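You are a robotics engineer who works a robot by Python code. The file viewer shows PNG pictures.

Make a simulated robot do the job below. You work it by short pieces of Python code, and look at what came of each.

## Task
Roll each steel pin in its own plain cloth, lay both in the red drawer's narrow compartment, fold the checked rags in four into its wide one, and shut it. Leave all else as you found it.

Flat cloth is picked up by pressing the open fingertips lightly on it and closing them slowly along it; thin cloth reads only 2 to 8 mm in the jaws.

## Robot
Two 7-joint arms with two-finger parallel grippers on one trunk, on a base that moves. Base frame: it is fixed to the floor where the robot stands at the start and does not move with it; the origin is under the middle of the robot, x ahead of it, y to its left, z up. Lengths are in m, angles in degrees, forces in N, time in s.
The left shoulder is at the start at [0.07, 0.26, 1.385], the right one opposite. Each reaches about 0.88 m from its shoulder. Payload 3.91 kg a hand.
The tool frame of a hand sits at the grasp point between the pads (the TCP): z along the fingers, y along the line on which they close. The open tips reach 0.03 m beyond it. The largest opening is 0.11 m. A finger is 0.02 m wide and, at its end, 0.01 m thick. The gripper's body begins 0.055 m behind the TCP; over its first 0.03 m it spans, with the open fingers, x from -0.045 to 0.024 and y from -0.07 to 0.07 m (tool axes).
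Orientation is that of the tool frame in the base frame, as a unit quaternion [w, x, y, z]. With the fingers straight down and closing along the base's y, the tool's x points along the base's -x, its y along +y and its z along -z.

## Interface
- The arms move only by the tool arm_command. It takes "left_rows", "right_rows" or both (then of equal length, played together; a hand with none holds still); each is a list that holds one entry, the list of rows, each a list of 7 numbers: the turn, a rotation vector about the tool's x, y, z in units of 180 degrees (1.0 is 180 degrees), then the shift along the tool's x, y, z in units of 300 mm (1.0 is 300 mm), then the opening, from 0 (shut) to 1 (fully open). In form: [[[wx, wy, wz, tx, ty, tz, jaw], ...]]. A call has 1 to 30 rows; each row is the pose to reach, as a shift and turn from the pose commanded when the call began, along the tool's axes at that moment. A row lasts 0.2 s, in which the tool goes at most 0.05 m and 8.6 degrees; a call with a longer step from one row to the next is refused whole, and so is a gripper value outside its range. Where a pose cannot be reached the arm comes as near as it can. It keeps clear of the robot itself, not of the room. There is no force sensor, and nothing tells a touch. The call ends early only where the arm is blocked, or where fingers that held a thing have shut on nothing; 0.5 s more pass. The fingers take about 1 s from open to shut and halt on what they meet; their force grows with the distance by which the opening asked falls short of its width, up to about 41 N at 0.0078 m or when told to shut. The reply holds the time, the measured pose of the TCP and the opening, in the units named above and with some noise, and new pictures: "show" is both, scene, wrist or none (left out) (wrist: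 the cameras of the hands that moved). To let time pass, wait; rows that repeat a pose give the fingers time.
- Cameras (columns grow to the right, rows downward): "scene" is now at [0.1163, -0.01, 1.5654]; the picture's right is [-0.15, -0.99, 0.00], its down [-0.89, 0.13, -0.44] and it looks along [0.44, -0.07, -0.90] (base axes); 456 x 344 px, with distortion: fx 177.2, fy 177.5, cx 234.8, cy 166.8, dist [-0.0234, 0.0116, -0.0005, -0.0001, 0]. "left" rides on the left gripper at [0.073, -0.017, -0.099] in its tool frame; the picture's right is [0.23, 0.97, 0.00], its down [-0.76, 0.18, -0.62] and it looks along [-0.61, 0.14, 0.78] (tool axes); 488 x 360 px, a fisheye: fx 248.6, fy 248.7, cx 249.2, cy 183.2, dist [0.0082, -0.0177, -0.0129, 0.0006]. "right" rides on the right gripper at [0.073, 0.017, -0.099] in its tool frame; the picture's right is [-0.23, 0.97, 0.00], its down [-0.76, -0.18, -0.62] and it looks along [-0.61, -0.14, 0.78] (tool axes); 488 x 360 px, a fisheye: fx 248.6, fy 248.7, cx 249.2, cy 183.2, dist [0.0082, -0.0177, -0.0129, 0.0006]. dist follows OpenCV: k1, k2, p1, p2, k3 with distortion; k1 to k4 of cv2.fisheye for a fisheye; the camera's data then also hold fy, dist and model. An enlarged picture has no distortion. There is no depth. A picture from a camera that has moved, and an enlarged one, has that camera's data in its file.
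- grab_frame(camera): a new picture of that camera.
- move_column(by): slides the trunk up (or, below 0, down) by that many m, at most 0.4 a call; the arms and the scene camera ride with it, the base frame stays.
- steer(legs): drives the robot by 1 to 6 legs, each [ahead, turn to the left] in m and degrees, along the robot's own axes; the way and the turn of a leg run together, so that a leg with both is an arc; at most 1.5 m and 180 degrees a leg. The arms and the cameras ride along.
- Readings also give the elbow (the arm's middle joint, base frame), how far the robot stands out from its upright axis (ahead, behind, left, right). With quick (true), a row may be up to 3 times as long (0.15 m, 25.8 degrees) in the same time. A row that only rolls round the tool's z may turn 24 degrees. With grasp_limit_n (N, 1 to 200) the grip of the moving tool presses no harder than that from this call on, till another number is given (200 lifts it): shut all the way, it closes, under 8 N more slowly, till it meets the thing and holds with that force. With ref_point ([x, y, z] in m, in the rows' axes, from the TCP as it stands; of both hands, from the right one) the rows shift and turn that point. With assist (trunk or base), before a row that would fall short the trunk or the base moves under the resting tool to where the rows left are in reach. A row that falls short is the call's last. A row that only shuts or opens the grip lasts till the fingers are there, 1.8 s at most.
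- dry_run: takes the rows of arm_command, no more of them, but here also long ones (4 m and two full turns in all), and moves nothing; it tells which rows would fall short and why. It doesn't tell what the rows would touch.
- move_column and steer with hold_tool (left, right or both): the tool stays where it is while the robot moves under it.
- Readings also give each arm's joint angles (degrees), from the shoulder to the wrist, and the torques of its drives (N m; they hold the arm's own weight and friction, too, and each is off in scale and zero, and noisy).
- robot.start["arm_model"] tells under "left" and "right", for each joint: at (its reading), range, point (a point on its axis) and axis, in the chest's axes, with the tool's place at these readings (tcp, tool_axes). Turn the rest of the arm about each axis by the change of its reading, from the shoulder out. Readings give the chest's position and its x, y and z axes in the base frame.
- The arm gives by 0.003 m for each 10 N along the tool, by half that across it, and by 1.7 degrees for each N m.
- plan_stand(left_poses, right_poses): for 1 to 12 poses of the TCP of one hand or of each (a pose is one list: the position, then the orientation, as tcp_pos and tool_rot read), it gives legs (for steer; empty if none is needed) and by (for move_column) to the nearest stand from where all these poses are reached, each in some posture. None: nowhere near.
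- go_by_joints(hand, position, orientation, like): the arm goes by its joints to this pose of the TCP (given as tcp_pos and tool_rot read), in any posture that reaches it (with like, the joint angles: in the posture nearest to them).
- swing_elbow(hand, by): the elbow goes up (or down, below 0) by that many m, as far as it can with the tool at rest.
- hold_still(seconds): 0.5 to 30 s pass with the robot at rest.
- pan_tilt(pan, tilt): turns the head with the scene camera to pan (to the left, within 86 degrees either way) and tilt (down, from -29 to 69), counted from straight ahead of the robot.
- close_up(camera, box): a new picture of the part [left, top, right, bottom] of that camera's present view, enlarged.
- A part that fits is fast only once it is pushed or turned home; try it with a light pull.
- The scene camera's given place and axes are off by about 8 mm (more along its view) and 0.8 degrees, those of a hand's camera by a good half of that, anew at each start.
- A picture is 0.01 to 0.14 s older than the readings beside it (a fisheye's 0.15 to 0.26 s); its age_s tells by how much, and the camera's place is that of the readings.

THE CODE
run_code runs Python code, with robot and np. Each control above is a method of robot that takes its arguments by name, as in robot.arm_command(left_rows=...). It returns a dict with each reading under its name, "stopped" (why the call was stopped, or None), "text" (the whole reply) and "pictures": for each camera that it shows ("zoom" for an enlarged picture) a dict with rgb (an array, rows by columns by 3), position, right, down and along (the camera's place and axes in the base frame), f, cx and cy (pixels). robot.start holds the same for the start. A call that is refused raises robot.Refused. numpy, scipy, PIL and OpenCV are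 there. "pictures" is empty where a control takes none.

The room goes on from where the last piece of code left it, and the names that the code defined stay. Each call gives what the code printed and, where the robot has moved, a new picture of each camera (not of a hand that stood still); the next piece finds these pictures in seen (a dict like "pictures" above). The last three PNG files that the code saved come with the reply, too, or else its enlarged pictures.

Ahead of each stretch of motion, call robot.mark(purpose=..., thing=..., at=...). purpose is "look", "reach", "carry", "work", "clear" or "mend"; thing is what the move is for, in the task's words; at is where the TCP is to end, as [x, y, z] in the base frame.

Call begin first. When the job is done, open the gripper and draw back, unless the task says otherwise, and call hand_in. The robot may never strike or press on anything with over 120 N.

Request:
begin()

```text
The code runs in /workdir/runs/start0.
time_s: 0.0
left_tcp_pos: [0.4454, 0.1045, 0.8404]
left_tool_rot: [0.001, 0.0, 1.0, -0.001]
left_finger_gap: 0.11
left_joint angles: [9.1, -3.7, -22.3, 88.3, 0.4, -98.0, 22.2]
left_joint torques: [11.91, -4.98, -0.32, 7.7, 0.02, -0.1, -0.07]
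left_elbow: [0.158, 0.224, 1.017]
right_tcp_pos: [0.4147, -0.2532, 0.8397]
right_tool_rot: [0.0, 0.0, 1.0, 0.0]
right_finger_gap: 0.11
right_joint angles: [0.6, 1.2, -4.0, 99.4, 6.9, -100.0, -2.8]
right_joint torques: [8.12, -0.22, -0.01, 6.51, 0.0, -0.04, 0.04]
right_elbow: [0.105, -0.266, 1.007]
trunk travel left (down, up): [-0.895, 0.045]
robot x, y, heading: [-0.0005, 0.0022, 0.0]
stands out: [0.5, 0.28, 0.32, 0.32]
chest position: [0.0002, -0.0001, 1.3849]
chest axes: [[1.0, 0.0, -0.0001], [0.0, 1.0, 0.0], [0.0001, 0.0, 1.0]]
head pan, tilt: [-8.5, 63.7]
at 0 s; pictures: scene, right, left
```

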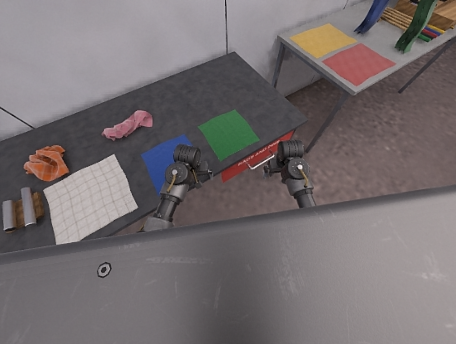

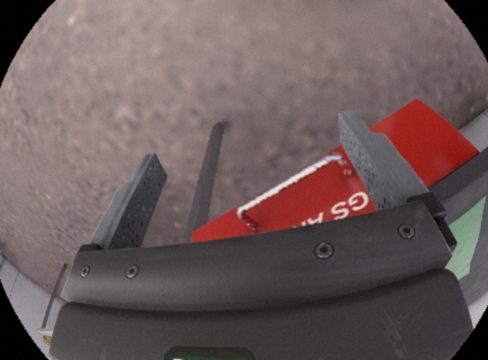

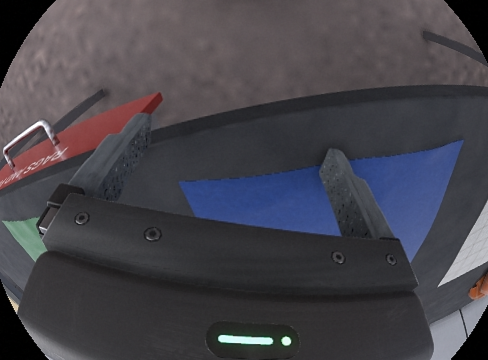

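```python
print(robot.start.keys())
print(robot.start['text'] if 'text' in robot.start else '')
print(robot.start['arm_model'])
for k,p in robot.start['pictures'].items():
    print(k,{a:(b if a!='rgb' else b.shape) for a,b in p.items()})
import PIL.Image as I
for i,b in enumerate([[0,100,152,260],[120,90,320,240],[260,0,456,130]]):
    r=robot.close_up(camera='scene',box=b)
    z=r['pictures']['zoom']; print({a:(b if a!='rgb' else b.shape) for a,b in z.items()})
    I.fromarray(z['rgb']).save(f'z{i}.png')
```

```text
dict_keys(['stopped', 'text', 'time_s', 'left_tcp_pos', 'left_tool_rot', 'left_finger_gap', 'left_joint angles', 'left_joint torques', 'left_elbow', 'right_tcp_pos', 'right_tool_rot', 'right_finger_gap', 'right_joint angles', 'right_joint torques', 'right_elbow', 'trunk travel left (down, up)', 'robot x, y, heading', 'stands out', 'chest position', 'chest axes', 'head pan, tilt', 'pictures', 'arm_model'])
time_s: 0.0
left_tcp_pos: [0.4454, 0.1045, 0.8404]
left_tool_rot: [0.001, 0.0, 1.0, -0.001]
left_finger_gap: 0.11
left_joint angles: [9.1, -3.7, -22.3, 88.3, 0.4, -98.0, 22.2]
left_joint torques: [11.91, -4.98, -0.32, 7.7, 0.02, -0.1, -0.07]
left_elbow: [0.158, 0.224, 1.017]
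right_tcp_pos: [0.4147, -0.2532, 0.8397]
right_tool_rot: [0.0, 0.0, 1.0, 0.0]
right_finger_gap: 0.11
right_joint angles: [0.6, 1.2, -4.0, 99.4, 6.9, -100.0, -2.8]
right_joint torques: [8.12, -0.22, -0.01, 6.51, 0.0, -0.04, 0.04]
right_elbow: [0.105, -0.266, 1.007]
trunk travel left (down, up): [-0.895, 0.045]
robot x, y, heading: [-0.0005, 0.0022, 0.0]
stands out: [0.5, 0.28, 0.32, 0.32]
chest position: [0.0002, -0.0001, 1.3849]
chest axes: [[1.0, 0.0, -0.0001], [0.0, 1.0, 0.0], [0.0001, 0.0, 1.0]]
head pan, tilt: [-8.5, 63.7]
{'left': {'at': [9.08, -3.73, -22.31, 88.31, 0.42, -98.0, 22.23], 'range': [[-66.0, 170.0], [-23.0, 147.0], [-147.0, 147.0], [2.0, 144.0], [-84.0, 84.0], [-115.0, 115.0], [-172.0, 172.0]], 'point': [[0.0698, 0.1879, 0.0001], [0.0698, 0.2602, 0.0001], [0.0877, 0.2528, -0.1118], [0.1577, 0.2238, -0.3675], [0.3738, 0.1339, -0.3654], [0.4449, 0.1049, -0.3544], [0.445, 0.1048, -0.4094]], 'axis': [[0.0, -1.0, 0.0], [0.9874, 0.0, 0.158], [-0.1577, 0.0651, 0.9853], [-0.3843, -0.9232, -0.0005], [-0.1307, 0.0539, 0.99], [-0.3776, -0.926, 0.0005], [-0.0018, 0.0013, 1.0]], 'slides': [False, False, False, False, False, False, False], 'tcp': [0.4453, 0.1046, -0.5444], 'tool_axes': [[-1.0, -0.0008, -0.0018], [-0.0008, 1.0, -0.0013], [0.0018, -0.0013, -1.0]]}, 'right': {'at': [0.62, 1.16, -3.97, 99.38, 6.85, -99.99, -2.81], 'range': [[-66.0, 170.0], [-23.0, 147.0], [-147.0, 147.0], [2.0, 144.0], [-84.0, 84.0], [-115.0, 115.0], [-172.0, 172.0]], 'point': [[0.0698, -0.1877, 0.0001], [0.0698, -0.2601, 0.0001], [0.0711, -0.2624, -0.1134], [0.1049, -0.2656, -0.3779], [0.3383, -0.2493, -0.3685], [0.4145, -0.253, -0.355], [0.4145, -0.253, -0.41]], 'axis': [[0.0, -1.0, 0.0], [-0.9999, 0.0, -0.0108], [0.0108, -0.0203, -0.9997], [0.069, -0.9974, 0.021], [0.1734, -0.0087, -0.9848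], [-0.0487, -0.9988, 0.0003], [0.0001, -0.0003, -1.0]], 'slides': [False, False, False, False, False, False, False], 'tcp': [0.4145, -0.253, -0.545], 'tool_axes': [[-1.0, -0.0002, -0.0001], [-0.0002, 1.0, -0.0003], [0.0001, -0.0003, -1.0]]}}
scene {'position': array([ 0.1163, -0.01  ,  1.5654]), 'right': array([-0.1472, -0.9891,  0.    ]), 'down': array([-0.887 ,  0.132 , -0.4426]), 'along': array([ 0.4378, -0.0651, -0.8967]), 'f': 177.2, 'cx': 234.8, 'cy': 166.8, 'fy': 177.5, 'dist': array([-0.0234,  0.0116, -0.0005, -0.0001,  0.    ]), 'model': 'radial', 'age_s': 0.018, 'rgb': (344, 456, 3)}
right {'position': array([ 0.3411, -0.2366,  0.9385]), 'right': array([2.275e-01, 9.738e-01, 5.000e-04]), 'down': array([ 0.7609, -0.1781,  0.6239]), 'along': array([ 0.6076, -0.1416, -0.7815]), 'f': 248.6, 'cx': 249.2, 'cy': 183.2, 'fy': 248.7, 'dist': array([ 0.0082, -0.0177, -0.0129,  0.0006]), 'model': 'fisheye', 'age_s': 0.247, 'rgb': (360, 488, 3)}
left {'position': array([0.3717, 0.0882, 0.9396]), 'right': array([-0.2276,  0.9738, -0.0015]), 'down': array([0.7598, 0.1786, 0.6252]), 'along': array([ 0.609 ,  0.141 , -0.7805]), 'f': 248.6, 'cx': 249.2, 'cy': 183.2, 'fy': 248.7, 'dist': array([ 0.0082, -0.0177, -0.0129,  0.0006]), 'model': 'fisheye', 'age_s': 0.174, 'rgb': (360, 488, 3)}
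{'position': array([ 0.1163, -0.01  ,  1.5654]), 'right': array([-0.1472, -0.9891,  0.    ]), 'down': array([-0.887 ,  0.132 , -0.4426]), 'along': array([ 0.4378, -0.0651, -0.8967]), 'f': 380.3, 'cx': 509.7, 'cy': 144.4, 'age_s': 0.018, 'rgb': (347, 456, 3)}
{'position': array([ 0.1163, -0.01  ,  1.5654]), 'right': array([-0.1472, -0.9891,  0.    ]), 'down': array([-0.887 ,  0.132 , -0.4426]), 'along': array([ 0.4378, -0.0651, -0.8967]), 'f': 400.3, 'cx': 261.9, 'cy': 177.2, 'age_s': 0.018, 'rgb': (347, 456, 3)}
{'position': array([ 0.1163, -0.01  ,  1.5654]), 'right': array([-0.1472, -0.9891,  0.    ]), 'down': array([-0.887 ,  0.132 , -0.4426]), 'along': array([ 0.4378, -0.0651, -0.8967]), 'f': 409.0, 'cx': -58.4, 'cy': 409.9, 'age_s': 0.018, 'rgb': (347, 456, 3)}
at 0 s; pictures: z0.png, z1.png, z2.png
```

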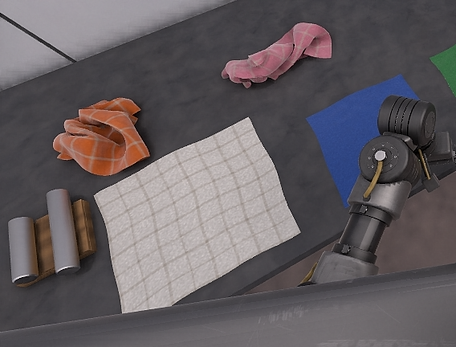

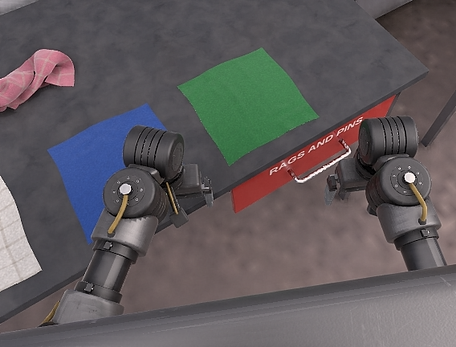

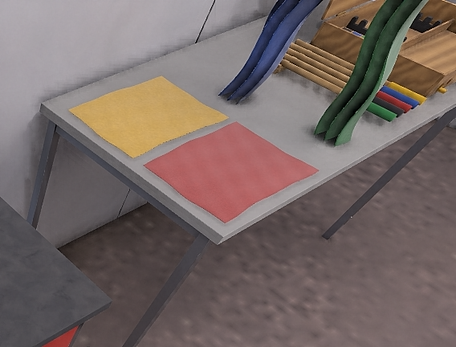

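```python
import cv2, PIL.Image as I
from scipy.spatial.transform import Rotation as Rot
np.set_printoptions(precision=4,suppress=True)
def save(p,name,s=2):
    a=p['rgb'] if isinstance(p,dict) else p
    I.fromarray(cv2.resize(a,None,fx=s,fy=s,interpolation=cv2.INTER_CUBIC)).save(name)
def ray(p,uv):
    uv=np.atleast_2d(np.array(uv,float))
    fy=p.get('fy',p['f'])
    K=np.array([[p['f'],0,p['cx']],[0,fy,p['cy']],[0,0,1.]])
    if 'dist' in p and p.get('model')=='fisheye':
        n=cv2.fisheye.undistortPoints(uv[:,None,:],K,np.array(p['dist'],float))[:,0]
    elif 'dist' in p:
        n=cv2.undistortPoints(uv[:,None,:],K,np.array(p['dist'],float))[:,0]
    else:
        n=np.c_[(uv[:,0]-p['cx'])/p['f'],(uv[:,1]-p['cy'])/fy]
    d=n[:,:1]*p['right']+n[:,1:]*p['down']+p['along']
    return d/np.linalg.norm(d,axis=1,keepdims=True)
def onz(p,uv,z):
    d=ray(p,uv); t=(z-p['position'][2])/d[:,2]
    return p['position']+d*t[:,None]
def proj(p,X):
    X=np.atleast_2d(np.array(X,float))-p['position']
    c=np.c_[X@p['right'],X@p['down'],X@p['along']]
    fy=p.get('fy',p['f'])
    if 'dist' in p and p.get('model')=='fisheye':
        r=np.hypot(c[:,0],c[:,1]); th=np.arctan2(r,c[:,2]); k=p['dist']
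        td=th*(1+k[0]*th**2+k[1]*th**4+k[2]*th**6+k[3]*th**8)
        td=np.where(th>1.35,9,td)
        s=td/np.maximum(r,1e-9); x=c[:,0]*s;y=c[:,1]*s
    else:
        zz=np.where(c[:,2]>1e-3,c[:,2],1e-3)
        x=c[:,0]/zz;y=c[:,1]/zz
        if 'dist' in p:
            k=p['dist'];r2=x*x+y*y;f=1+k[0]*r2+k[1]*r2**2+k[4]*r2**3
            x,y=x*f+2*k[2]*x*y+k[3]*(r2+2*x*x),y*f+k[2]*(r2+2*y*y)+2*k[3]*x*y
    return np.c_[x*p['f']+p['cx'],y*fy+p['cy']]
def tri(obs):
    A=np.zeros((3,3));b=np.zeros(3);L=[]
    for p,uv in obs:
        d=ray(p,uv)[0];M=np.eye(3)-np.outer(d,d);A+=M;b+=M@p['position'];L.append((M,p['position']))
    X=np.linalg.solve(A,b)
    return X,[round(float(np.linalg.norm(M@(X-o))),4) for M,o in L]
S0=robot.start['pictures']
Z0=robot.close_up(camera='scene',box=[180,90,320,196])['pictures']['zoom']
save(Z0,'a.png')
robot.mark(purpose='look',thing='bench with rags and pins',at=[0.4454,0.1045,0.8404])
r=robot.pan_tilt(pan=35,tilt=50)
S1=r['pictures']['scene']; save(S1,'b.png')
print(r['text'])
```

```text
time_s: 1.5
left_tcp_pos: [0.4455, 0.1045, 0.8403]
left_tool_rot: [0.001, 0.0, 1.0, -0.001]
left_finger_gap: 0.11
left_joint angles: [9.1, -3.7, -22.3, 88.3, 0.4, -98.0, 22.2]
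left_joint torques: [11.77, -4.66, -0.31, 7.36, -0.08, -0.1, -0.09]
left_elbow: [0.158, 0.224, 1.017]
right_tcp_pos: [0.4147, -0.2532, 0.8397]
right_tool_rot: [0.0, 0.0, 1.0, 0.0]
right_finger_gap: 0.11
right_joint angles: [0.6, 1.2, -4.0, 99.4, 6.9, -100.0, -2.8]
right_joint torques: [7.74, -0.16, 0.13, 6.82, -0.01, -0.08, 0.0]
right_elbow: [0.105, -0.266, 1.007]
trunk travel left (down, up): [-0.895, 0.045]
robot x, y, heading: [-0.0005, 0.0022, 0.0]
stands out: [0.5, 0.28, 0.32, 0.32]
chest position: [0.0002, -0.0001, 1.3849]
chest axes: [[1.0, 0.0, -0.0001], [0.0, 1.0, 0.0], [0.0001, 0.0, 1.0]]
head pan, tilt: [35.0, 50.1]
at 2 s; pictures: scene, a.png, b.png
```

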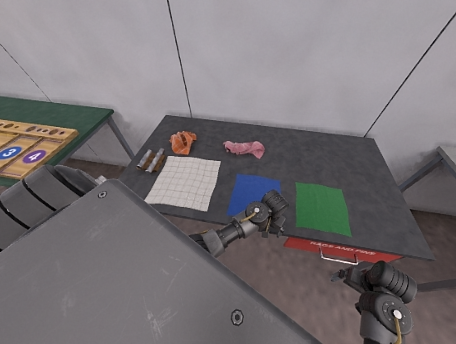

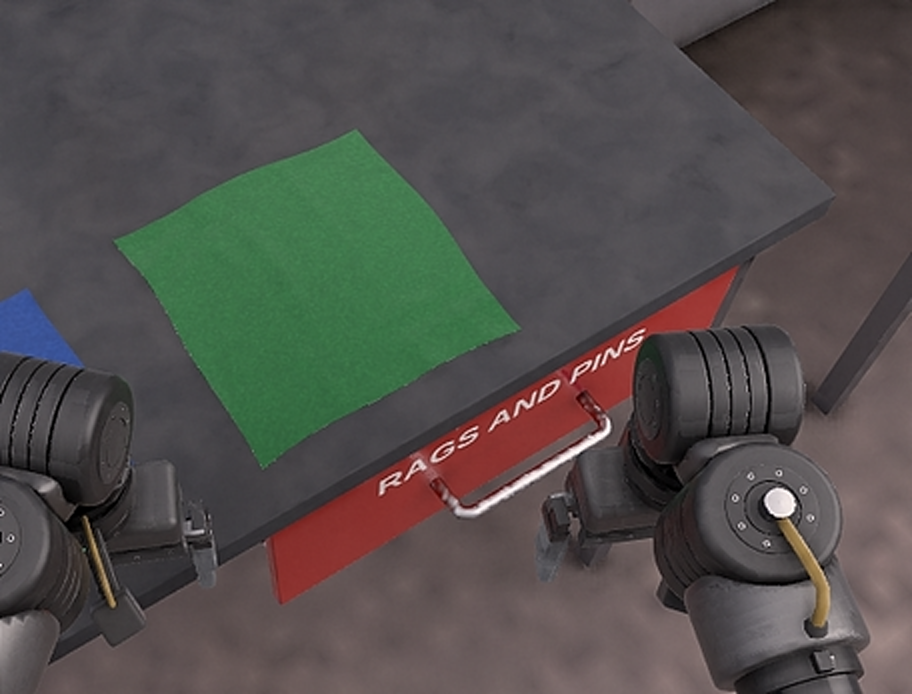

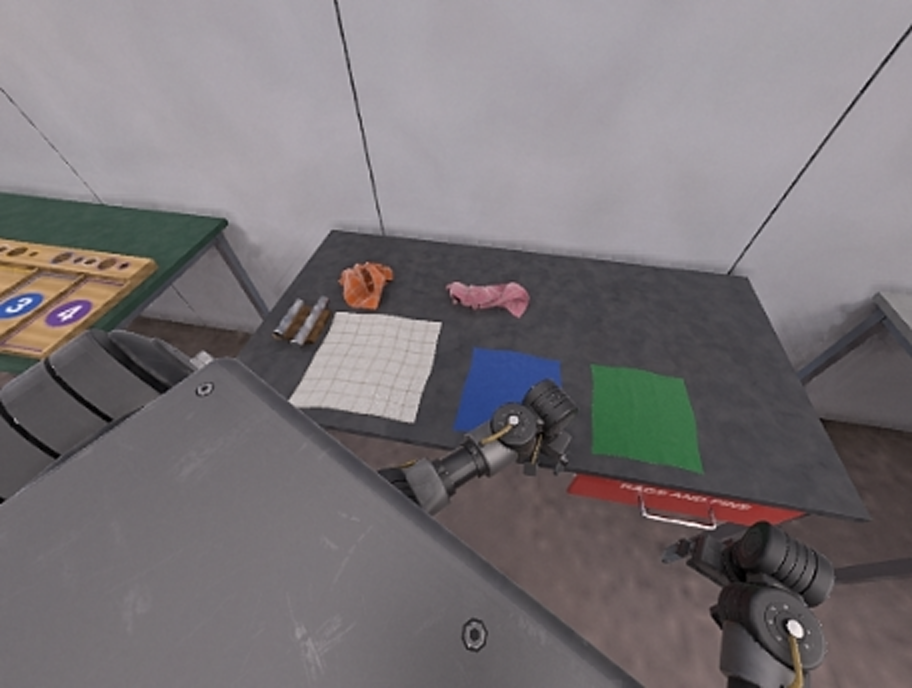

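```python
Za=robot.close_up(camera='scene',box=[125,115,235,215])['pictures']['zoom'];save(Za,'a.png')
Zb=robot.close_up(camera='scene',box=[210,125,370,245])['pictures']['zoom'];save(Zb,'b.png')
Zc=robot.close_up(camera='scene',box=[270,190,440,290])['pictures']['zoom'];save(Zc,'c.png')
L0=S0['left'];R0=S0['right']
print(tri([(L0,(463,141)),(S1,(227.5,215))]))
print(tri([(L0,(160,93)),(Z0,(140,301))]))
print(tri([(L0,(3,220)),(Z0,(131,233))]))
print(tri([(R0,(240,211)),(Z0,(305,213))]))
print(tri([(R0,(340,153)),(Z0,(231,257))]))
print(tri([(R0,(417,99)),(Z0,(140,301))]))
```

```text
(array([0.3956, 0.2837, 0.7961]), [0.0001, 0.0001])
(array([0.4793, 0.0016, 0.6539]), [0.0024, 0.0024])
(array([ 0.4639, -0.0066,  0.9003]), [0.0119, 0.0119])
(array([ 0.5889, -0.3083,  0.681 ]), [0.0001, 0.0001])
(array([ 0.5208, -0.1611,  0.6823]), [0.0016, 0.0016])
(array([0.493 , 0.0024, 0.609 ]), [0.0014, 0.0014])
at 2 s; pictures: a.png, b.png, c.png
```

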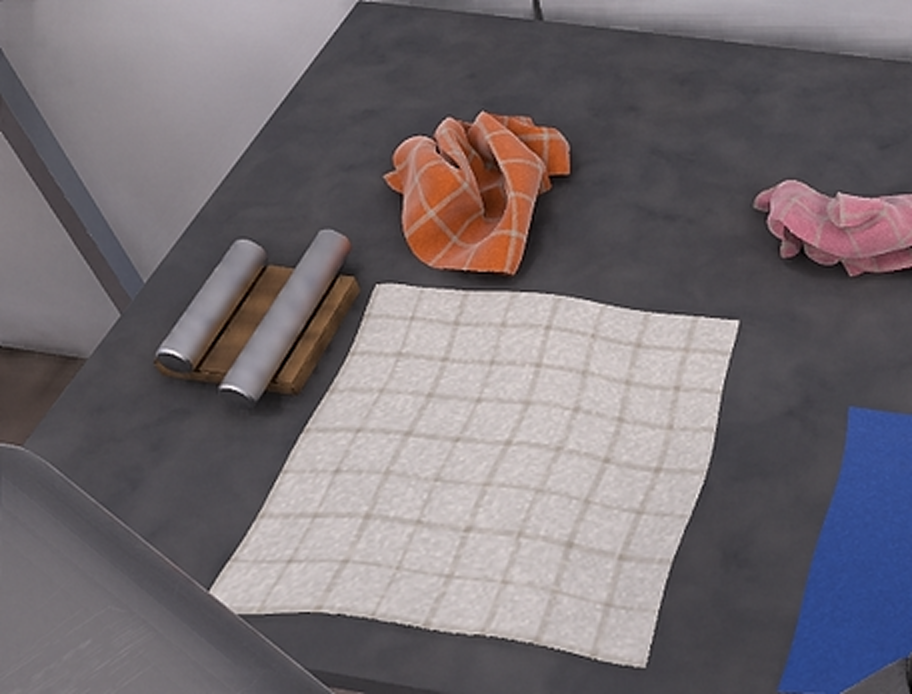

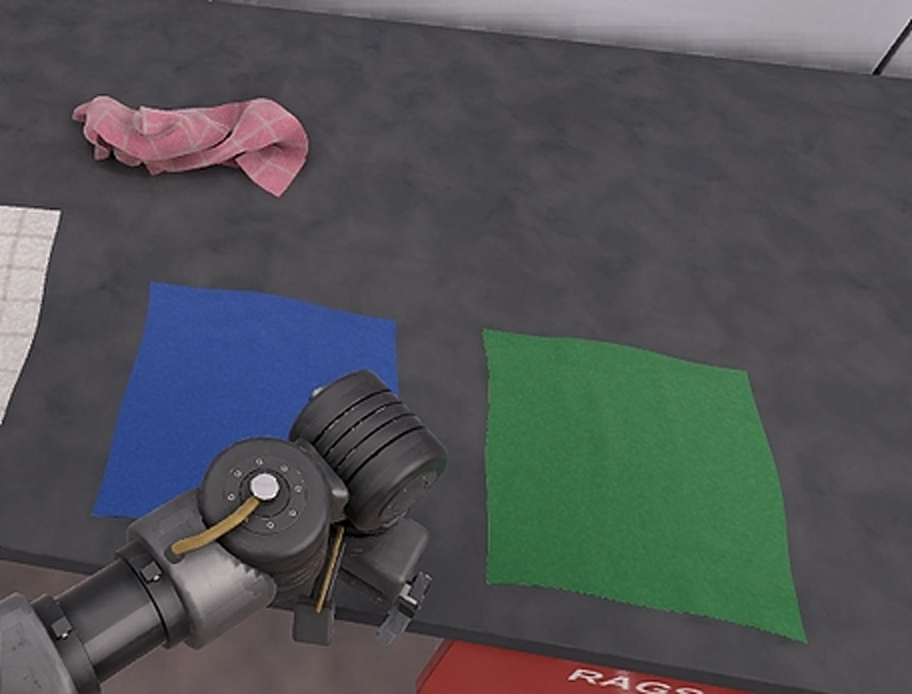

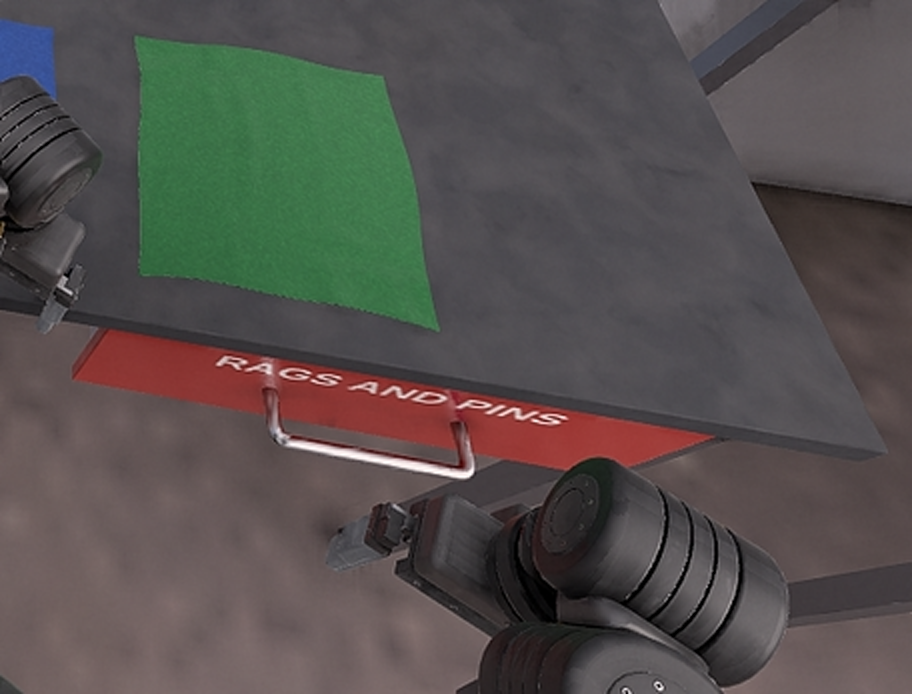

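```python
for z in (0.74,0.76,0.78,0.80):
    print(z)
    print(' corners', onz(S1,np.array([[331,231],[748,278],[867,517]])/2,z))
    print(' L edge', onz(L0,[(170,128),(300,99),(480,86)],z)[:,:2].ravel())
    print(' S edge', onz(Zc,np.array([(0,300),(300,353),(884,450)])/2,z)[:,:2].ravel())
    print(' blue NL', onz(L0,(463,141),z),onz(Zb,(47,257.5),z))
    print(' blue NR', onz(L0,(179,181),z))
    print(' green NL', onz(L0,(3,220),z),onz(Zb,(243.5,291.5),z))
save(L0,'a.png');save(R0,'b.png')
```

```text
0.74
 corners [[ 0.8201  1.2349  0.74  ]
 [ 1.4869 -0.2222  0.74  ]
 [ 0.7663 -0.556   0.74  ]]
 L edge [0.4812 0.0392 0.4291 0.1453 0.3314 0.3455]
 S edge [ 0.4627  0.0843  0.5705 -0.1497  0.7659 -0.5614]
 blue NL [[0.4051 0.3603 0.74  ]] [[0.412  0.3037 0.74  ]]
 blue NR [[0.5414 0.0519 0.74  ]]
 green NL [[ 0.7446 -0.3621  0.74  ]] [[ 0.5553 -0.0091  0.74  ]]
0.76
 corners [[ 0.8034  1.2067  0.76  ]
 [ 1.4544 -0.2158  0.76  ]
 [ 0.7509 -0.5417  0.76  ]]
 L edge [0.4702 0.0441 0.4233 0.1396 0.3354 0.3197]
 S edge [ 0.4545  0.0834  0.5598 -0.145   0.7506 -0.547 ]
 blue NL [[0.4017 0.333  0.76  ]] [[0.4051 0.2976 0.76  ]]
 blue NR [[0.5244 0.0555 0.76  ]]
 green NL [[ 0.7072 -0.317   0.76  ]] [[ 0.545  -0.0078  0.76  ]]
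0.78
 corners [[ 0.7868  1.1786  0.78  ]
 [ 1.422  -0.2094  0.78  ]
 [ 0.7356 -0.5273  0.78  ]]
 L edge [0.4592 0.049  0.4176 0.1338 0.3395 0.2939]
 S edge [ 0.4463  0.0826  0.5491 -0.1403  0.7352 -0.5325]
 blue NL [[0.3984 0.3057 0.78  ]] [[0.3981 0.2915 0.78  ]]
 blue NR [[0.5074 0.0592 0.78  ]]
 green NL [[ 0.6699 -0.2719  0.78  ]] [[ 0.5346 -0.0064  0.78  ]]
0.8
 corners [[ 0.7702  1.1504  0.8   ]
 [ 1.3896 -0.203   0.8   ]
 [ 0.7202 -0.513   0.8   ]]
 L edge [0.4483 0.0539 0.4118 0.1281 0.3435 0.2681]
 S edge [ 0.4382  0.0817  0.5384 -0.1356  0.7199 -0.5181]
 blue NL [[0.395  0.2785 0.8   ]] [[0.3911 0.2855 0.8   ]]
 blue NR [[0.4904 0.0628 0.8   ]]
 green NL [[ 0.6325 -0.2268  0.8   ]] [[ 0.5243 -0.0051  0.8   ]]
at 2 s; pictures: a.png, b.png
```

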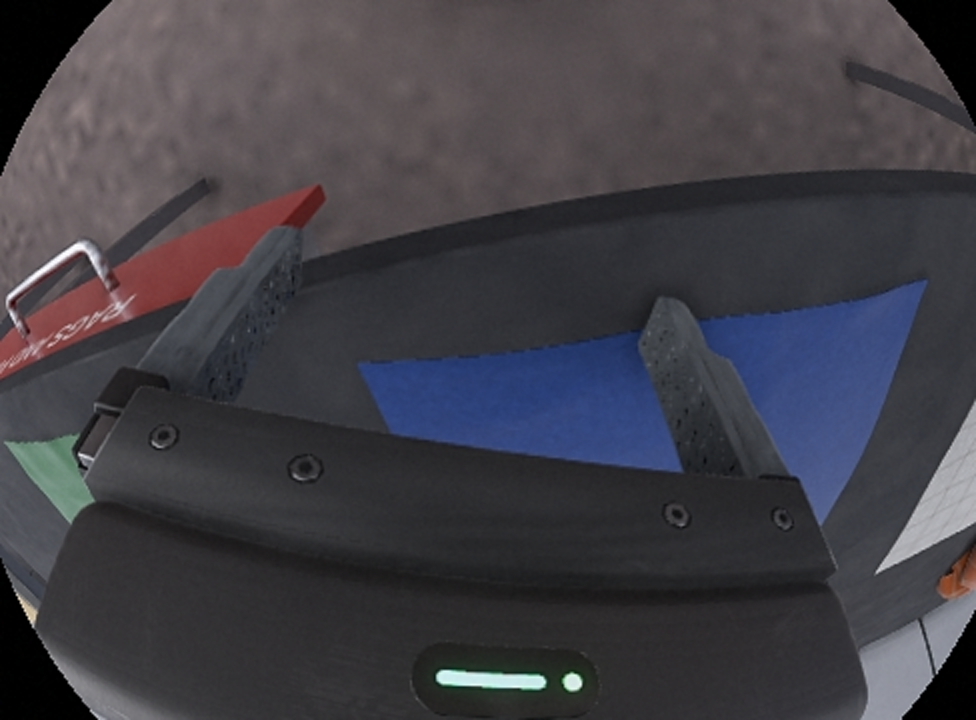

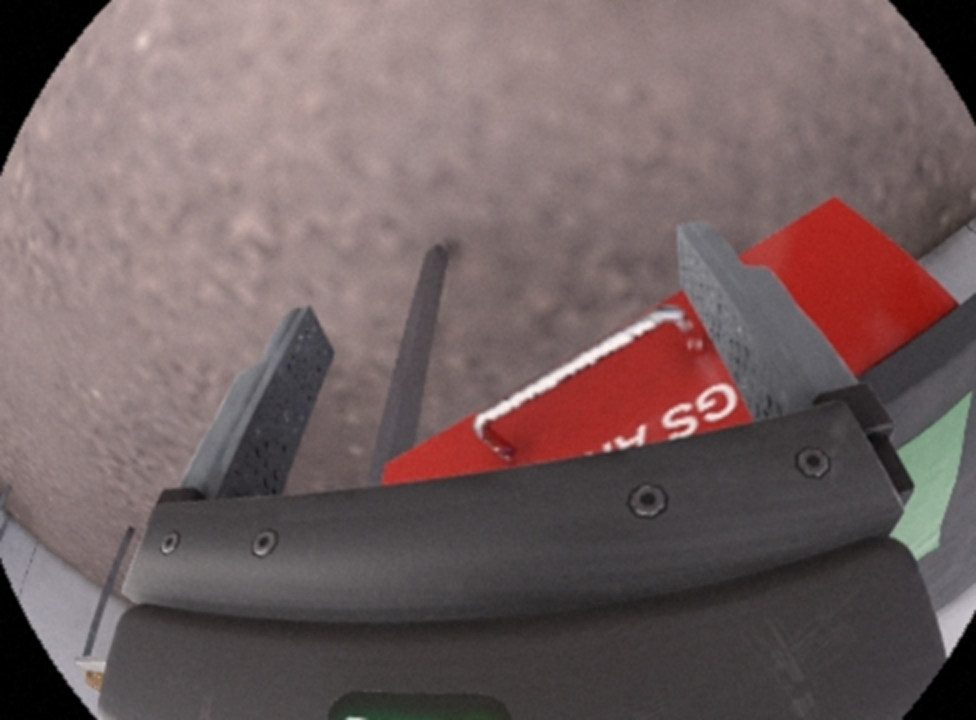

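```python
h=lambda *a:tuple(x/2 for x in a)
print('gNR',tri([(L0,h(5,442)),(Zb,h(806,641))]),tri([(L0,h(5,442)),(Z0,h(520,329))]))
print('gNL',tri([(R0,h(970,393)),(Zb,h(487,583))]),tri([(R0,h(970,393)),(Z0,h(262,467))]))
print('wFR',tri([(L0,h(876,572)),(Za,h(739,321))]))
print('bNL',tri([(L0,h(927,280)),(Zb,h(93,516))]))
print('drawerBL',tri([(R0,h(835,198)),(L0,h(319,185))]),tri([(R0,h(835,198)),(Zc,h(73,377))]))
print('handleL',tri([(R0,h(672,315)),(L0,h(85,245))]),tri([(R0,h(672,315)),(Zc,h(283,440))]))
print('handleR',tri([(R0,h(482,421)),(L0,h(12,302))]),tri([(R0,h(482,421)),(Zc,h(468,472))]))
e=onz(Zc,np.array([(0,300),(300,353),(884,450)])/2,0.785)
print(e, np.degrees(np.arctan2(e[2,0]-e[0,0],-(e[2,1]-e[0,1]))))
e=onz(L0,np.array([(310,284),(600,226),(850,196)])/2,0.785)
print(e, np.degrees(np.arctan2(e[0,0]-e[2,0],-(e[0,1]-e[2,1]))))
```

```text
gNR (array([ 0.6226, -0.22  ,  0.8045]), [0.0037, 0.0037]) (array([ 0.6216, -0.2163,  0.8062]), [0.002, 0.002])
gNL (array([ 0.5238, -0.0054,  0.8037]), [0.0014, 0.0014]) (array([0.5293, 0.0002, 0.8007]), [0.0004, 0.0004])
wFR (array([0.6463, 0.5199, 0.794 ]), [0.0002, 0.0002])
bNL (array([0.394 , 0.2884, 0.7921]), [0.0013, 0.0013])
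drawerBL (array([ 0.4884, -0.0076,  0.6249]), [0.0038, 0.0038]) (array([ 0.4867, -0.0038,  0.6185]), [0.0005, 0.0005])
handleL (array([ 0.5212, -0.1687,  0.6927]), [0.0032, 0.0032]) (array([ 0.5135, -0.1699,  0.6967]), [0.0009, 0.0009])
handleR (array([ 0.5909, -0.3064,  0.6858]), [0.0052, 0.0052]) (array([ 0.5793, -0.3053,  0.6915]), [0.0016, 0.0016])
[[ 0.4443  0.0824  0.785 ]
 [ 0.5464 -0.1391  0.785 ]
 [ 0.7314 -0.5289  0.785 ]] 25.158581100407496
[[0.4702 0.0393 0.785 ]
 [0.4257 0.1356 0.785 ]
 [0.3817 0.2266 0.785 ]] 25.286780221897136
at 2 s; pictures: none, as the robot has not moved
```

```python
TH=np.radians(25.2)
RT=Rot.from_euler('z',TH).as_matrix()   # table->base
def W(u,v=None,z=None):
    a=np.array(u,float) if v is None else np.array([u,v,z],float)
    return a@RT.T
def T(X): return np.array(X,float)@RT
ZT=0.797
def ortho(p,u0,u1,v0,v1,z=None,res=0.001,grid=0.05,name=None,pts=None):
    z=ZT if z is None else z
    us=np.arange(u1,u0,-res);vs=np.arange(v1,v0,-res)
    U,V=np.meshgrid(us,vs,indexing='ij')
    ps=p if isinstance(p,list) else [p]
    out=np.zeros(U.shape+(3,),np.uint8)
    for p in ps:
        uv=proj(p,W(np.c_[U.ravel(),V.ravel(),np.full(U.size,z)])).reshape(U.shape+(2,)).astype(np.float32)
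        im=cv2.remap(p['rgb'],uv[...,0],uv[...,1],cv2.INTER_CUBIC)
        H,Wd=p['rgb'].shape[:2]
        m=(uv[...,0]>1)&(uv[...,0]<Wd-2)&(uv[...,1]>1)&(uv[...,1]<H-2)
        out[m]=im[m]
    raw=out.copy()
    if grid:
        ov=out.copy()
        for u in np.arange(np.ceil(u0/grid)*grid,u1,grid):
            y=int(round((u1-u)/res));cv2.line(ov,(0,y),(ov.shape[1],y),(255,255,0),1)
        for v in np.arange(np.ceil(v0/grid)*grid,v1,grid):
            x=int(round((v1-v)/res));cv2.line(ov,(x,0),(x,ov.shape[0]),(255,255,0),1)
        out=cv2.addWeighted(ov,0.22,out,0.78,0)
        for u in np.arange(np.ceil(u0/grid)*grid,u1,grid):
            y=int(round((u1-u)/res));cv2.putText(out,f'{u:.2f}',(0,y-2),0,0.4,(255,255,0),1)
        for v in np.arange(np.ceil(v0/grid)*grid,v1,grid):
            x=int(round((v1-v)/res));cv2.putText(out,f'{v:.2f}',(x+1,10),0,0.36,(255,255,0),1)
    if pts is not None:
        for q in pts: cv2.circle(out,(int(round((v1-q[1])/res)),int(round((u1-q[0])/res))),3,(0,255,255),-1)
    if name: I.fromarray(out).save(name)
    return raw
ortho([S1,Zc,Zb,Za],0.35,1.25,-0.85,0.80,res=0.00125,grid=0.1,name='a.png')
ortho([S0['scene'],Z0],0.35,1.25,-0.85,0.80,res=0.00125,grid=0.1,name='b.png');
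for n,X in dict(drawerBL=[0.4875,-0.005,0.62],hL=[0.517,-0.169,0.695],hR=[0.585,-0.306,0.69]).items(): print(n,T(X))
```

```text
drawerBL [ 0.439  -0.2121  0.62  ]
hL [ 0.3958 -0.373   0.695 ]
hR [ 0.399 -0.526  0.69 ]
at 2 s; pictures: a.png, b.png
```

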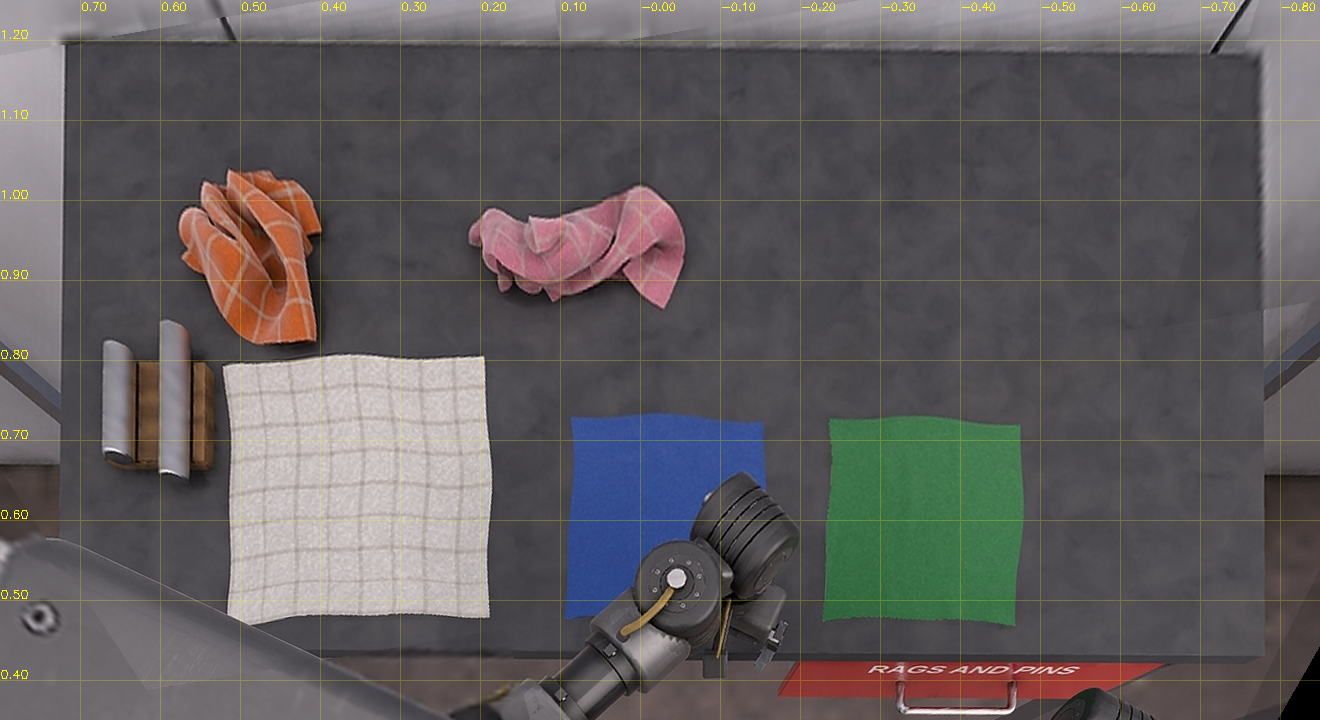

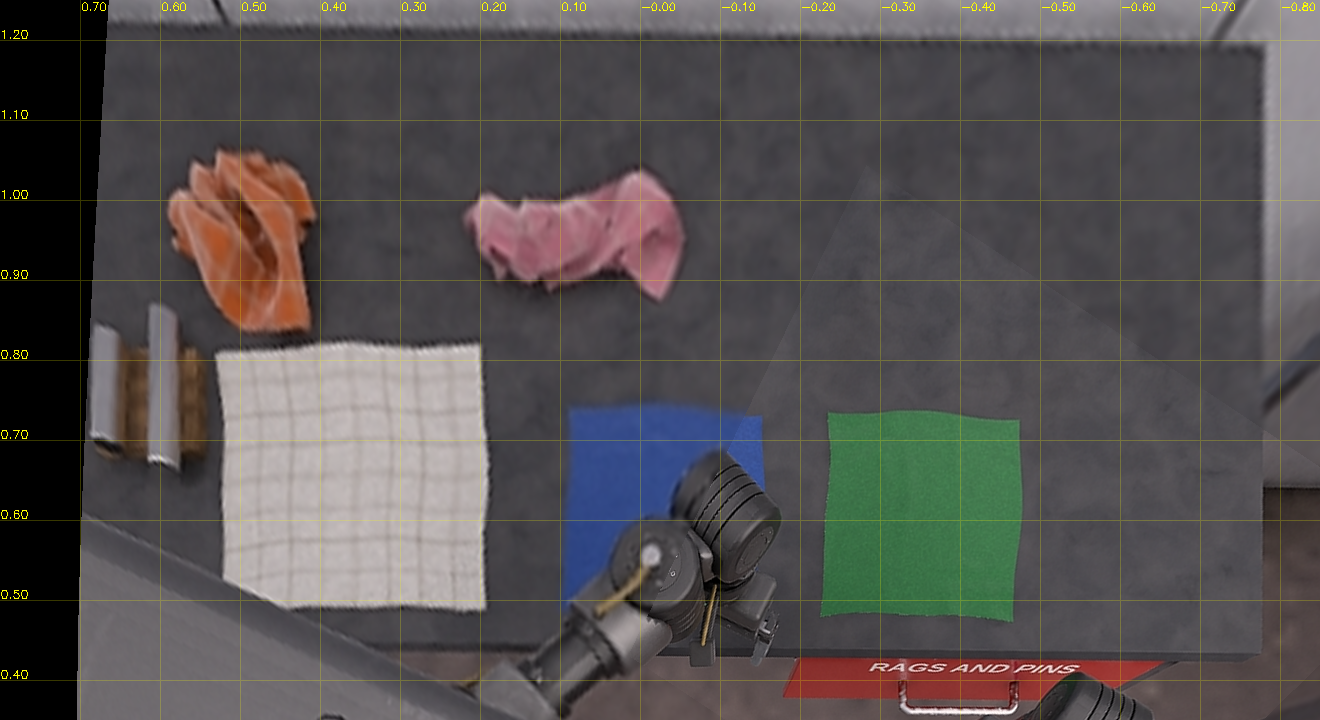

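```python
from scipy.spatial.transform import Slerp
from scipy.optimize import least_squares
ST={'r':r}
CMD={}
def q2R(q): return Rot.from_quat([q[1],q[2],q[3],q[0]])
def R2q(R): q=R.as_quat(); return [float(q[3]),float(q[0]),float(q[1]),float(q[2])]
RTr=Rot.from_matrix(RT)
def meas(hd,r=None):
    r=r or ST['r']; return T(r[hd+'_tcp_pos']), RTr.inv()*q2R(r[hd+'_tool_rot'])
def sync(hands=('left','right'),jaw=False):
    for hd in hands:
        p,R=meas(hd); j=ST['r'][hd+'_finger_gap'] if (jaw or hd not in CMD) else CMD[hd][2]
        CMD[hd]=(p,R,j)
sync()
DOWN=Rot.from_matrix(np.diag([-1.,1,-1]))
def ori(yaw=0,lean=0,az=0):
    """fingers down, yawed; then the fingertips swing by lean towards azimuth az (bench axes)"""
    a=np.radians(az); ax=np.array([np.sin(a),-np.cos(a),0])
    return Rot.from_rotvec(ax*np.radians(lean))*Rot.from_euler('z',yaw,degrees=True)*DOWN
TIP=0.03
def tcp_from_tip(tip,R): return np.array(tip,float)-R.apply([0,0,TIP])
AM=robot.start['arm_model']
def fk(hd,q,full=False):
    m=AM[hd];M=np.eye(3);t=np.zeros(3);pts=[]
    for i in range(7):
        ax=np.array(m['axis'][i]);ax=ax/np.linalg.norm(ax);pt=np.array(m['point'][i])
        pts.append(M@pt+t)
        Ri=Rot.from_rotvec(ax*np.radians(q[i]-m['at'][i])).as_matrix()
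        t=M@(pt-Ri@pt)+t;M=M@Ri
    p=M@np.array(m['tcp'])+t;R=M@np.array(m['tool_axes']).T
    return (p,R,pts) if full else (p,R)
def ik(hd,p,R,stand,q0=None,margin=4):
    """stand=(u,v,heading,chest z) in bench axes"""
    Rc=Rot.from_euler('z',stand[2],degrees=True);c=np.array([stand[0],stand[1],stand[3]])
    pl=Rc.inv().apply(np.array(p)-c);Rl=(Rc.inv()*R).as_matrix()
    rg=np.array(AM[hd]['range']);lo=rg[:,0]+margin;hi=rg[:,1]-margin
    q0=np.array([30,20,-10 if hd=='left' else -10,70,0,-80,0.]) if q0 is None else np.array(q0,float)
    q0=np.clip(q0,lo+.1,hi-.1)
    def f(q):
        a,b=fk(hd,q);return np.r_[(a-pl)*100,Rot.from_matrix(b@Rl.T).as_rotvec()*20,(q-q0)*0.0005]
    s=least_squares(f,q0,bounds=(lo,hi),max_nfev=60)
    e=f(s.x);el=Rc.apply(fk(hd,s.x,True)[2][3])+c
    return s.x.round(0),round(float(np.linalg.norm(e[:3])/100),4),round(float(np.degrees(np.linalg.norm(e[3:6])/20)),1),el.round(3)
def stand():
    r=ST['r'];c=T(r['chest position']);ax=T(r['chest axes'][0]);return (c[0],c[1],np.degrees(np.arctan2(ax[1],ax[0])),c[2])
print(stand(),CMD)
print('bolt',tri([(S0['scene'],(104,270)),(S1,(237,317))]))
for zc in (1.385,1.28,1.2):
  for n,hd,p,R,hdg in [('pin2','left',(0.71,0.63,0.84),ori(),10),('pin1','left',(0.71,0.56,0.84),ori(),10),('blueP','left',(0.58,-0.03,0.84),ori(-90),-5),('blueP0','left',(0.6,0.0,0.84),ori(0),-5),('green','left',(0.6,-0.33,0.84),ori(0),-35),('pink','right',(0.87,-0.03,0.83),ori(),0),('wFL','left',(0.79,0.5,0.83),ori(),15)]:
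    print(zc,n,ik(hd,p,R,(0.17,0.1,hdg,zc)))
```

```text
(np.float64(0.00013838748133669667), np.float64(-0.0001756385635596165), np.float64(-25.2), np.float64(1.3849)) {'left': (array([ 0.4476, -0.0951,  0.8403]), Rotation.from_matrix(array([[-0.9048,  0.4258,  0.001 ],
                            [ 0.4258,  0.9048, -0.0027],
                            [-0.002 , -0.002 , -1.    ]])), 0.11), 'right': (array([ 0.2674, -0.4057,  0.8397]), Rotation.from_matrix(array([[-0.9048,  0.4258,  0.    ],
                            [ 0.4258,  0.9048,  0.    ],
                            [ 0.    ,  0.    , -1.    ]])), 0.11)}
bolt (array([0.1182, 0.0463, 1.4787]), [0.0, 0.0])
1.385 pin2 (array([ 43.,  14.,  10.,  30., -11., -75., -16.]), 0.0, 0.0, array([0.446, 0.509, 1.139]))
1.385 pin1 (array([ 35.,   7.,   8.,  47., -10., -83., -11.]), 0.0, 0.0, array([0.423, 0.463, 1.098]))
1.385 blueP (array([ 20., -17., -39.,  65., -23., -91., -20.]), 0.0, 0.0, array([0.394, 0.212, 1.058]))
1.385 blueP0 (array([ 18., -16., -42.,  68.,  18., -92.,  31.]), 0.0, 0.0, array([0.382, 0.217, 1.052]))
1.385 green (array([ 46., -19., -37.,  27., -30., -61., 103.]), 0.0357, 9.3, array([0.517, 0.003, 1.159]))
1.385 pink (array([ 54., -10.,  -7.,  10.,   0., -59.,  12.]), 0.0307, 6.7, array([ 0.56 , -0.094,  1.192]))
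1.385 wFL (array([ 55.,  -3.,  -2.,  10.,   0., -59., -12.]), 0.0251, 5.5, array([0.489, 0.437, 1.191]))
1.28 pin2 (array([ 39.,  11.,  15.,  59.,  -9., -99., -20.]), 0.0, 0.0, array([0.433, 0.492, 1.012]))
1.28 pin1 (array([  35.,    6.,   10.,   68.,   -5., -103.,  -17.]), 0.0, 0.0, array([0.421, 0.452, 0.988]))
1.28 blueP (array([  19.,  -19.,  -40.,   83.,   -5., -110.,  -37.]), 0.0, 0.0, array([0.384, 0.2  , 0.955]))
1.28 blueP0 (array([  21.,  -15.,  -44.,   85.,   13., -111.,   38.]), 0.0, 0.0, array([0.402, 0.225, 0.951]))
1.28 green (array([ 55., -19., -34.,  30., -57., -68., 127.]), 0.0208, 7.5, array([ 0.545, -0.016,  1.101]))
1.28 pink (array([ 63., -10.,  -5.,  10.,   0., -73.,  12.]), 0.0019, 0.5, array([ 0.584, -0.089,  1.137]))
1.28 wFL (array([ 57.,  -1.,  -3.,  25.,  -9., -81.,  -4.]), 0.0, 0.0, array([0.494, 0.445, 1.098]))
1.2 pin2 (array([  42.,   11.,   13.,   69.,   -0., -111.,  -27.]), 0.0028, 0.5, array([0.443, 0.495, 0.943]))
1.2 pin1 (array([  37.,    6.,    8.,   77.,   -0., -111.,  -20.]), 0.0147, 3.5, array([0.432, 0.457, 0.918]))
1.2 blueP (array([  20.,  -19.,  -42.,   93.,    0., -111.,  -40.]), 0.0268, 9.1, array([0.389, 0.2  , 0.876]))
1.2 blueP0 (array([  19.,  -16.,  -39.,   96.,    0., -111.,   46.]), 0.0281, 9.9, array([0.392, 0.217, 0.87 ]))
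1.2 green (array([  40.,  -19.,  -40.,   68.,   22., -104.,   57.]), 0.0434, 10.4, array([0.495, 0.016, 0.947]))
1.2 pink (array([ 56., -10.,  -7.,  40.,   4., -96.,   8.]), 0.0, 0.0, array([ 0.565, -0.091,  1.017]))
1.2 wFL (array([ 54.,  -2.,  -1.,  46.,  -4., -99.,  -8.]), 0.0, 0.0, array([0.486, 0.438, 1.001]))
at 2 s; pictures: none, as the robot has not moved
```

```python
for zc in (1.33,1.26):
  for nm,R in (('yaw0',ori(0)),('yaw-90',ori(-90)),('lean30',ori(0,30,0))):
    print(zc,nm)
    for x in (0.8,0.7,0.6,0.5,0.4,0.3):
        s=''
        for y in np.arange(0.7,-0.41,-0.1):
            q,e,a,el=ik('left',(x,y,0.83),R,(0,0,0,zc),margin=3)
            s+=' #' if e<0.001 and a<0.5 else ' .'
        print(x,s)
```

```text
1.33 yaw0
0.8  . . . . . . . . . . . .
0.7  . . . . . . . . . . . .
0.6  . . # # # # # # . . . .
0.5  # # # # # # # # . . . .
0.4  # # # # # # # # # . . .
0.3  # # # # # # # # # . . .
1.33 yaw-90
0.8  . . . . . . . . . . . .
0.7  . . . . . . . . . . . .
0.6  . . # # # # # # . . . .
0.5  # # # # # # # # . . . .
0.4  # # # # # # # # # . . .
0.3  # # # # # # # # # . . .
1.33 lean30
0.8  . . . . . . . . . . . .
0.7  . . # # # # # # . . . .
0.6  . # # # # # # # # . . .
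0.5  # # # # # # # # # . . .
0.4  # # # # # # # # # # . .
0.3  # # # # # # # # # # . .
1.26 yaw0
0.8  . . . . . . . . . . . .
0.7  . . . # # # . . . . . .
0.6  . # # # # # # # . . . .
0.5  # # # . . . . # . . . .
0.4  # . . . . . . . # . . .
0.3  # . . . . . . . . . . .
1.26 yaw-90
0.8  . . . . . . . . . . . .
0.7  . . . # # # . . . . . .
0.6  . # # # # # # # . . . .
0.5  # # # . . . . # . . . .
0.4  # . . . . . . . # . . .
0.3  # . . . . . . . . . . .
1.26 lean30
0.8  . . . . # # . . . . . .
0.7  . # # # # # # # . . . .
0.6  # # # # # # # # # . . .
0.5  # # # # # # # # # . . .
0.4  # # # # # # # # # # . .
0.3  # # # # # # # # # # . .
at 2 s; pictures: none, as the robot has not moved
```

```python
for zc in (1.42,1.35):
  for x in (0.36,0.44,0.52,0.58):
    for y in (0.0,0.12):
      s=''
      for lean in (-45,-35,-25,0,25,45,60):
        R=ori(-90,lean,0)
        q,e,a,el=ik('left',(x,y,0.83),R,(0,0,0,zc),margin=2)
        s+=' #' if e<0.001 and a<0.5 else ' .'
      s+='   |  side'
      for lean in (-45,-35,-25,0,25,45,60):
        R=ori(0,lean,90)
        q,e,a,el=ik('left',(x,y,0.83),R,(0,0,0,zc),margin=2)
        s+=' #' if e<0.001 and a<0.5 else ' .'
      print(zc,x,y,s)
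Zp=robot.close_up(camera='scene',box=[130,140,176,180])['pictures']['zoom'];save(Zp,'a.png')
```

```text
1.42 0.36 0.0  # # # # # # #   |  side # # # # # # .
1.42 0.36 0.12  # . # # # # #   |  side # # # # # . #
1.42 0.44 0.0  . . # # # # #   |  side # # # # # . .
1.42 0.44 0.12  . # # # # # #   |  side # # # # # # #
1.42 0.52 0.0  . . . # # # #   |  side # # # # . . .
1.42 0.52 0.12  . . # # # # #   |  side # # # # # . .
1.42 0.58 0.0  . . . . # # #   |  side . # # . . . .
1.42 0.58 0.12  . . . # # # #   |  side # # # # . . .
1.35 0.36 0.0  . . . # # # #   |  side # # . # . . .
1.35 0.36 0.12  . . . # # # #   |  side # # # # . . .
1.35 0.44 0.0  # . # # # # #   |  side # . . # # . .
1.35 0.44 0.12  # . . # # # #   |  side # . # # # . .
1.35 0.52 0.0  . . # # # # #   |  side # # # # # . .
1.35 0.52 0.12  . # # # # # #   |  side # # # # # # #
1.35 0.58 0.0  . . . # # # #   |  side # # # # . . .
1.35 0.58 0.12  . . . # # # #   |  side # # # # # . .
at 2 s; pictures: a.png
```

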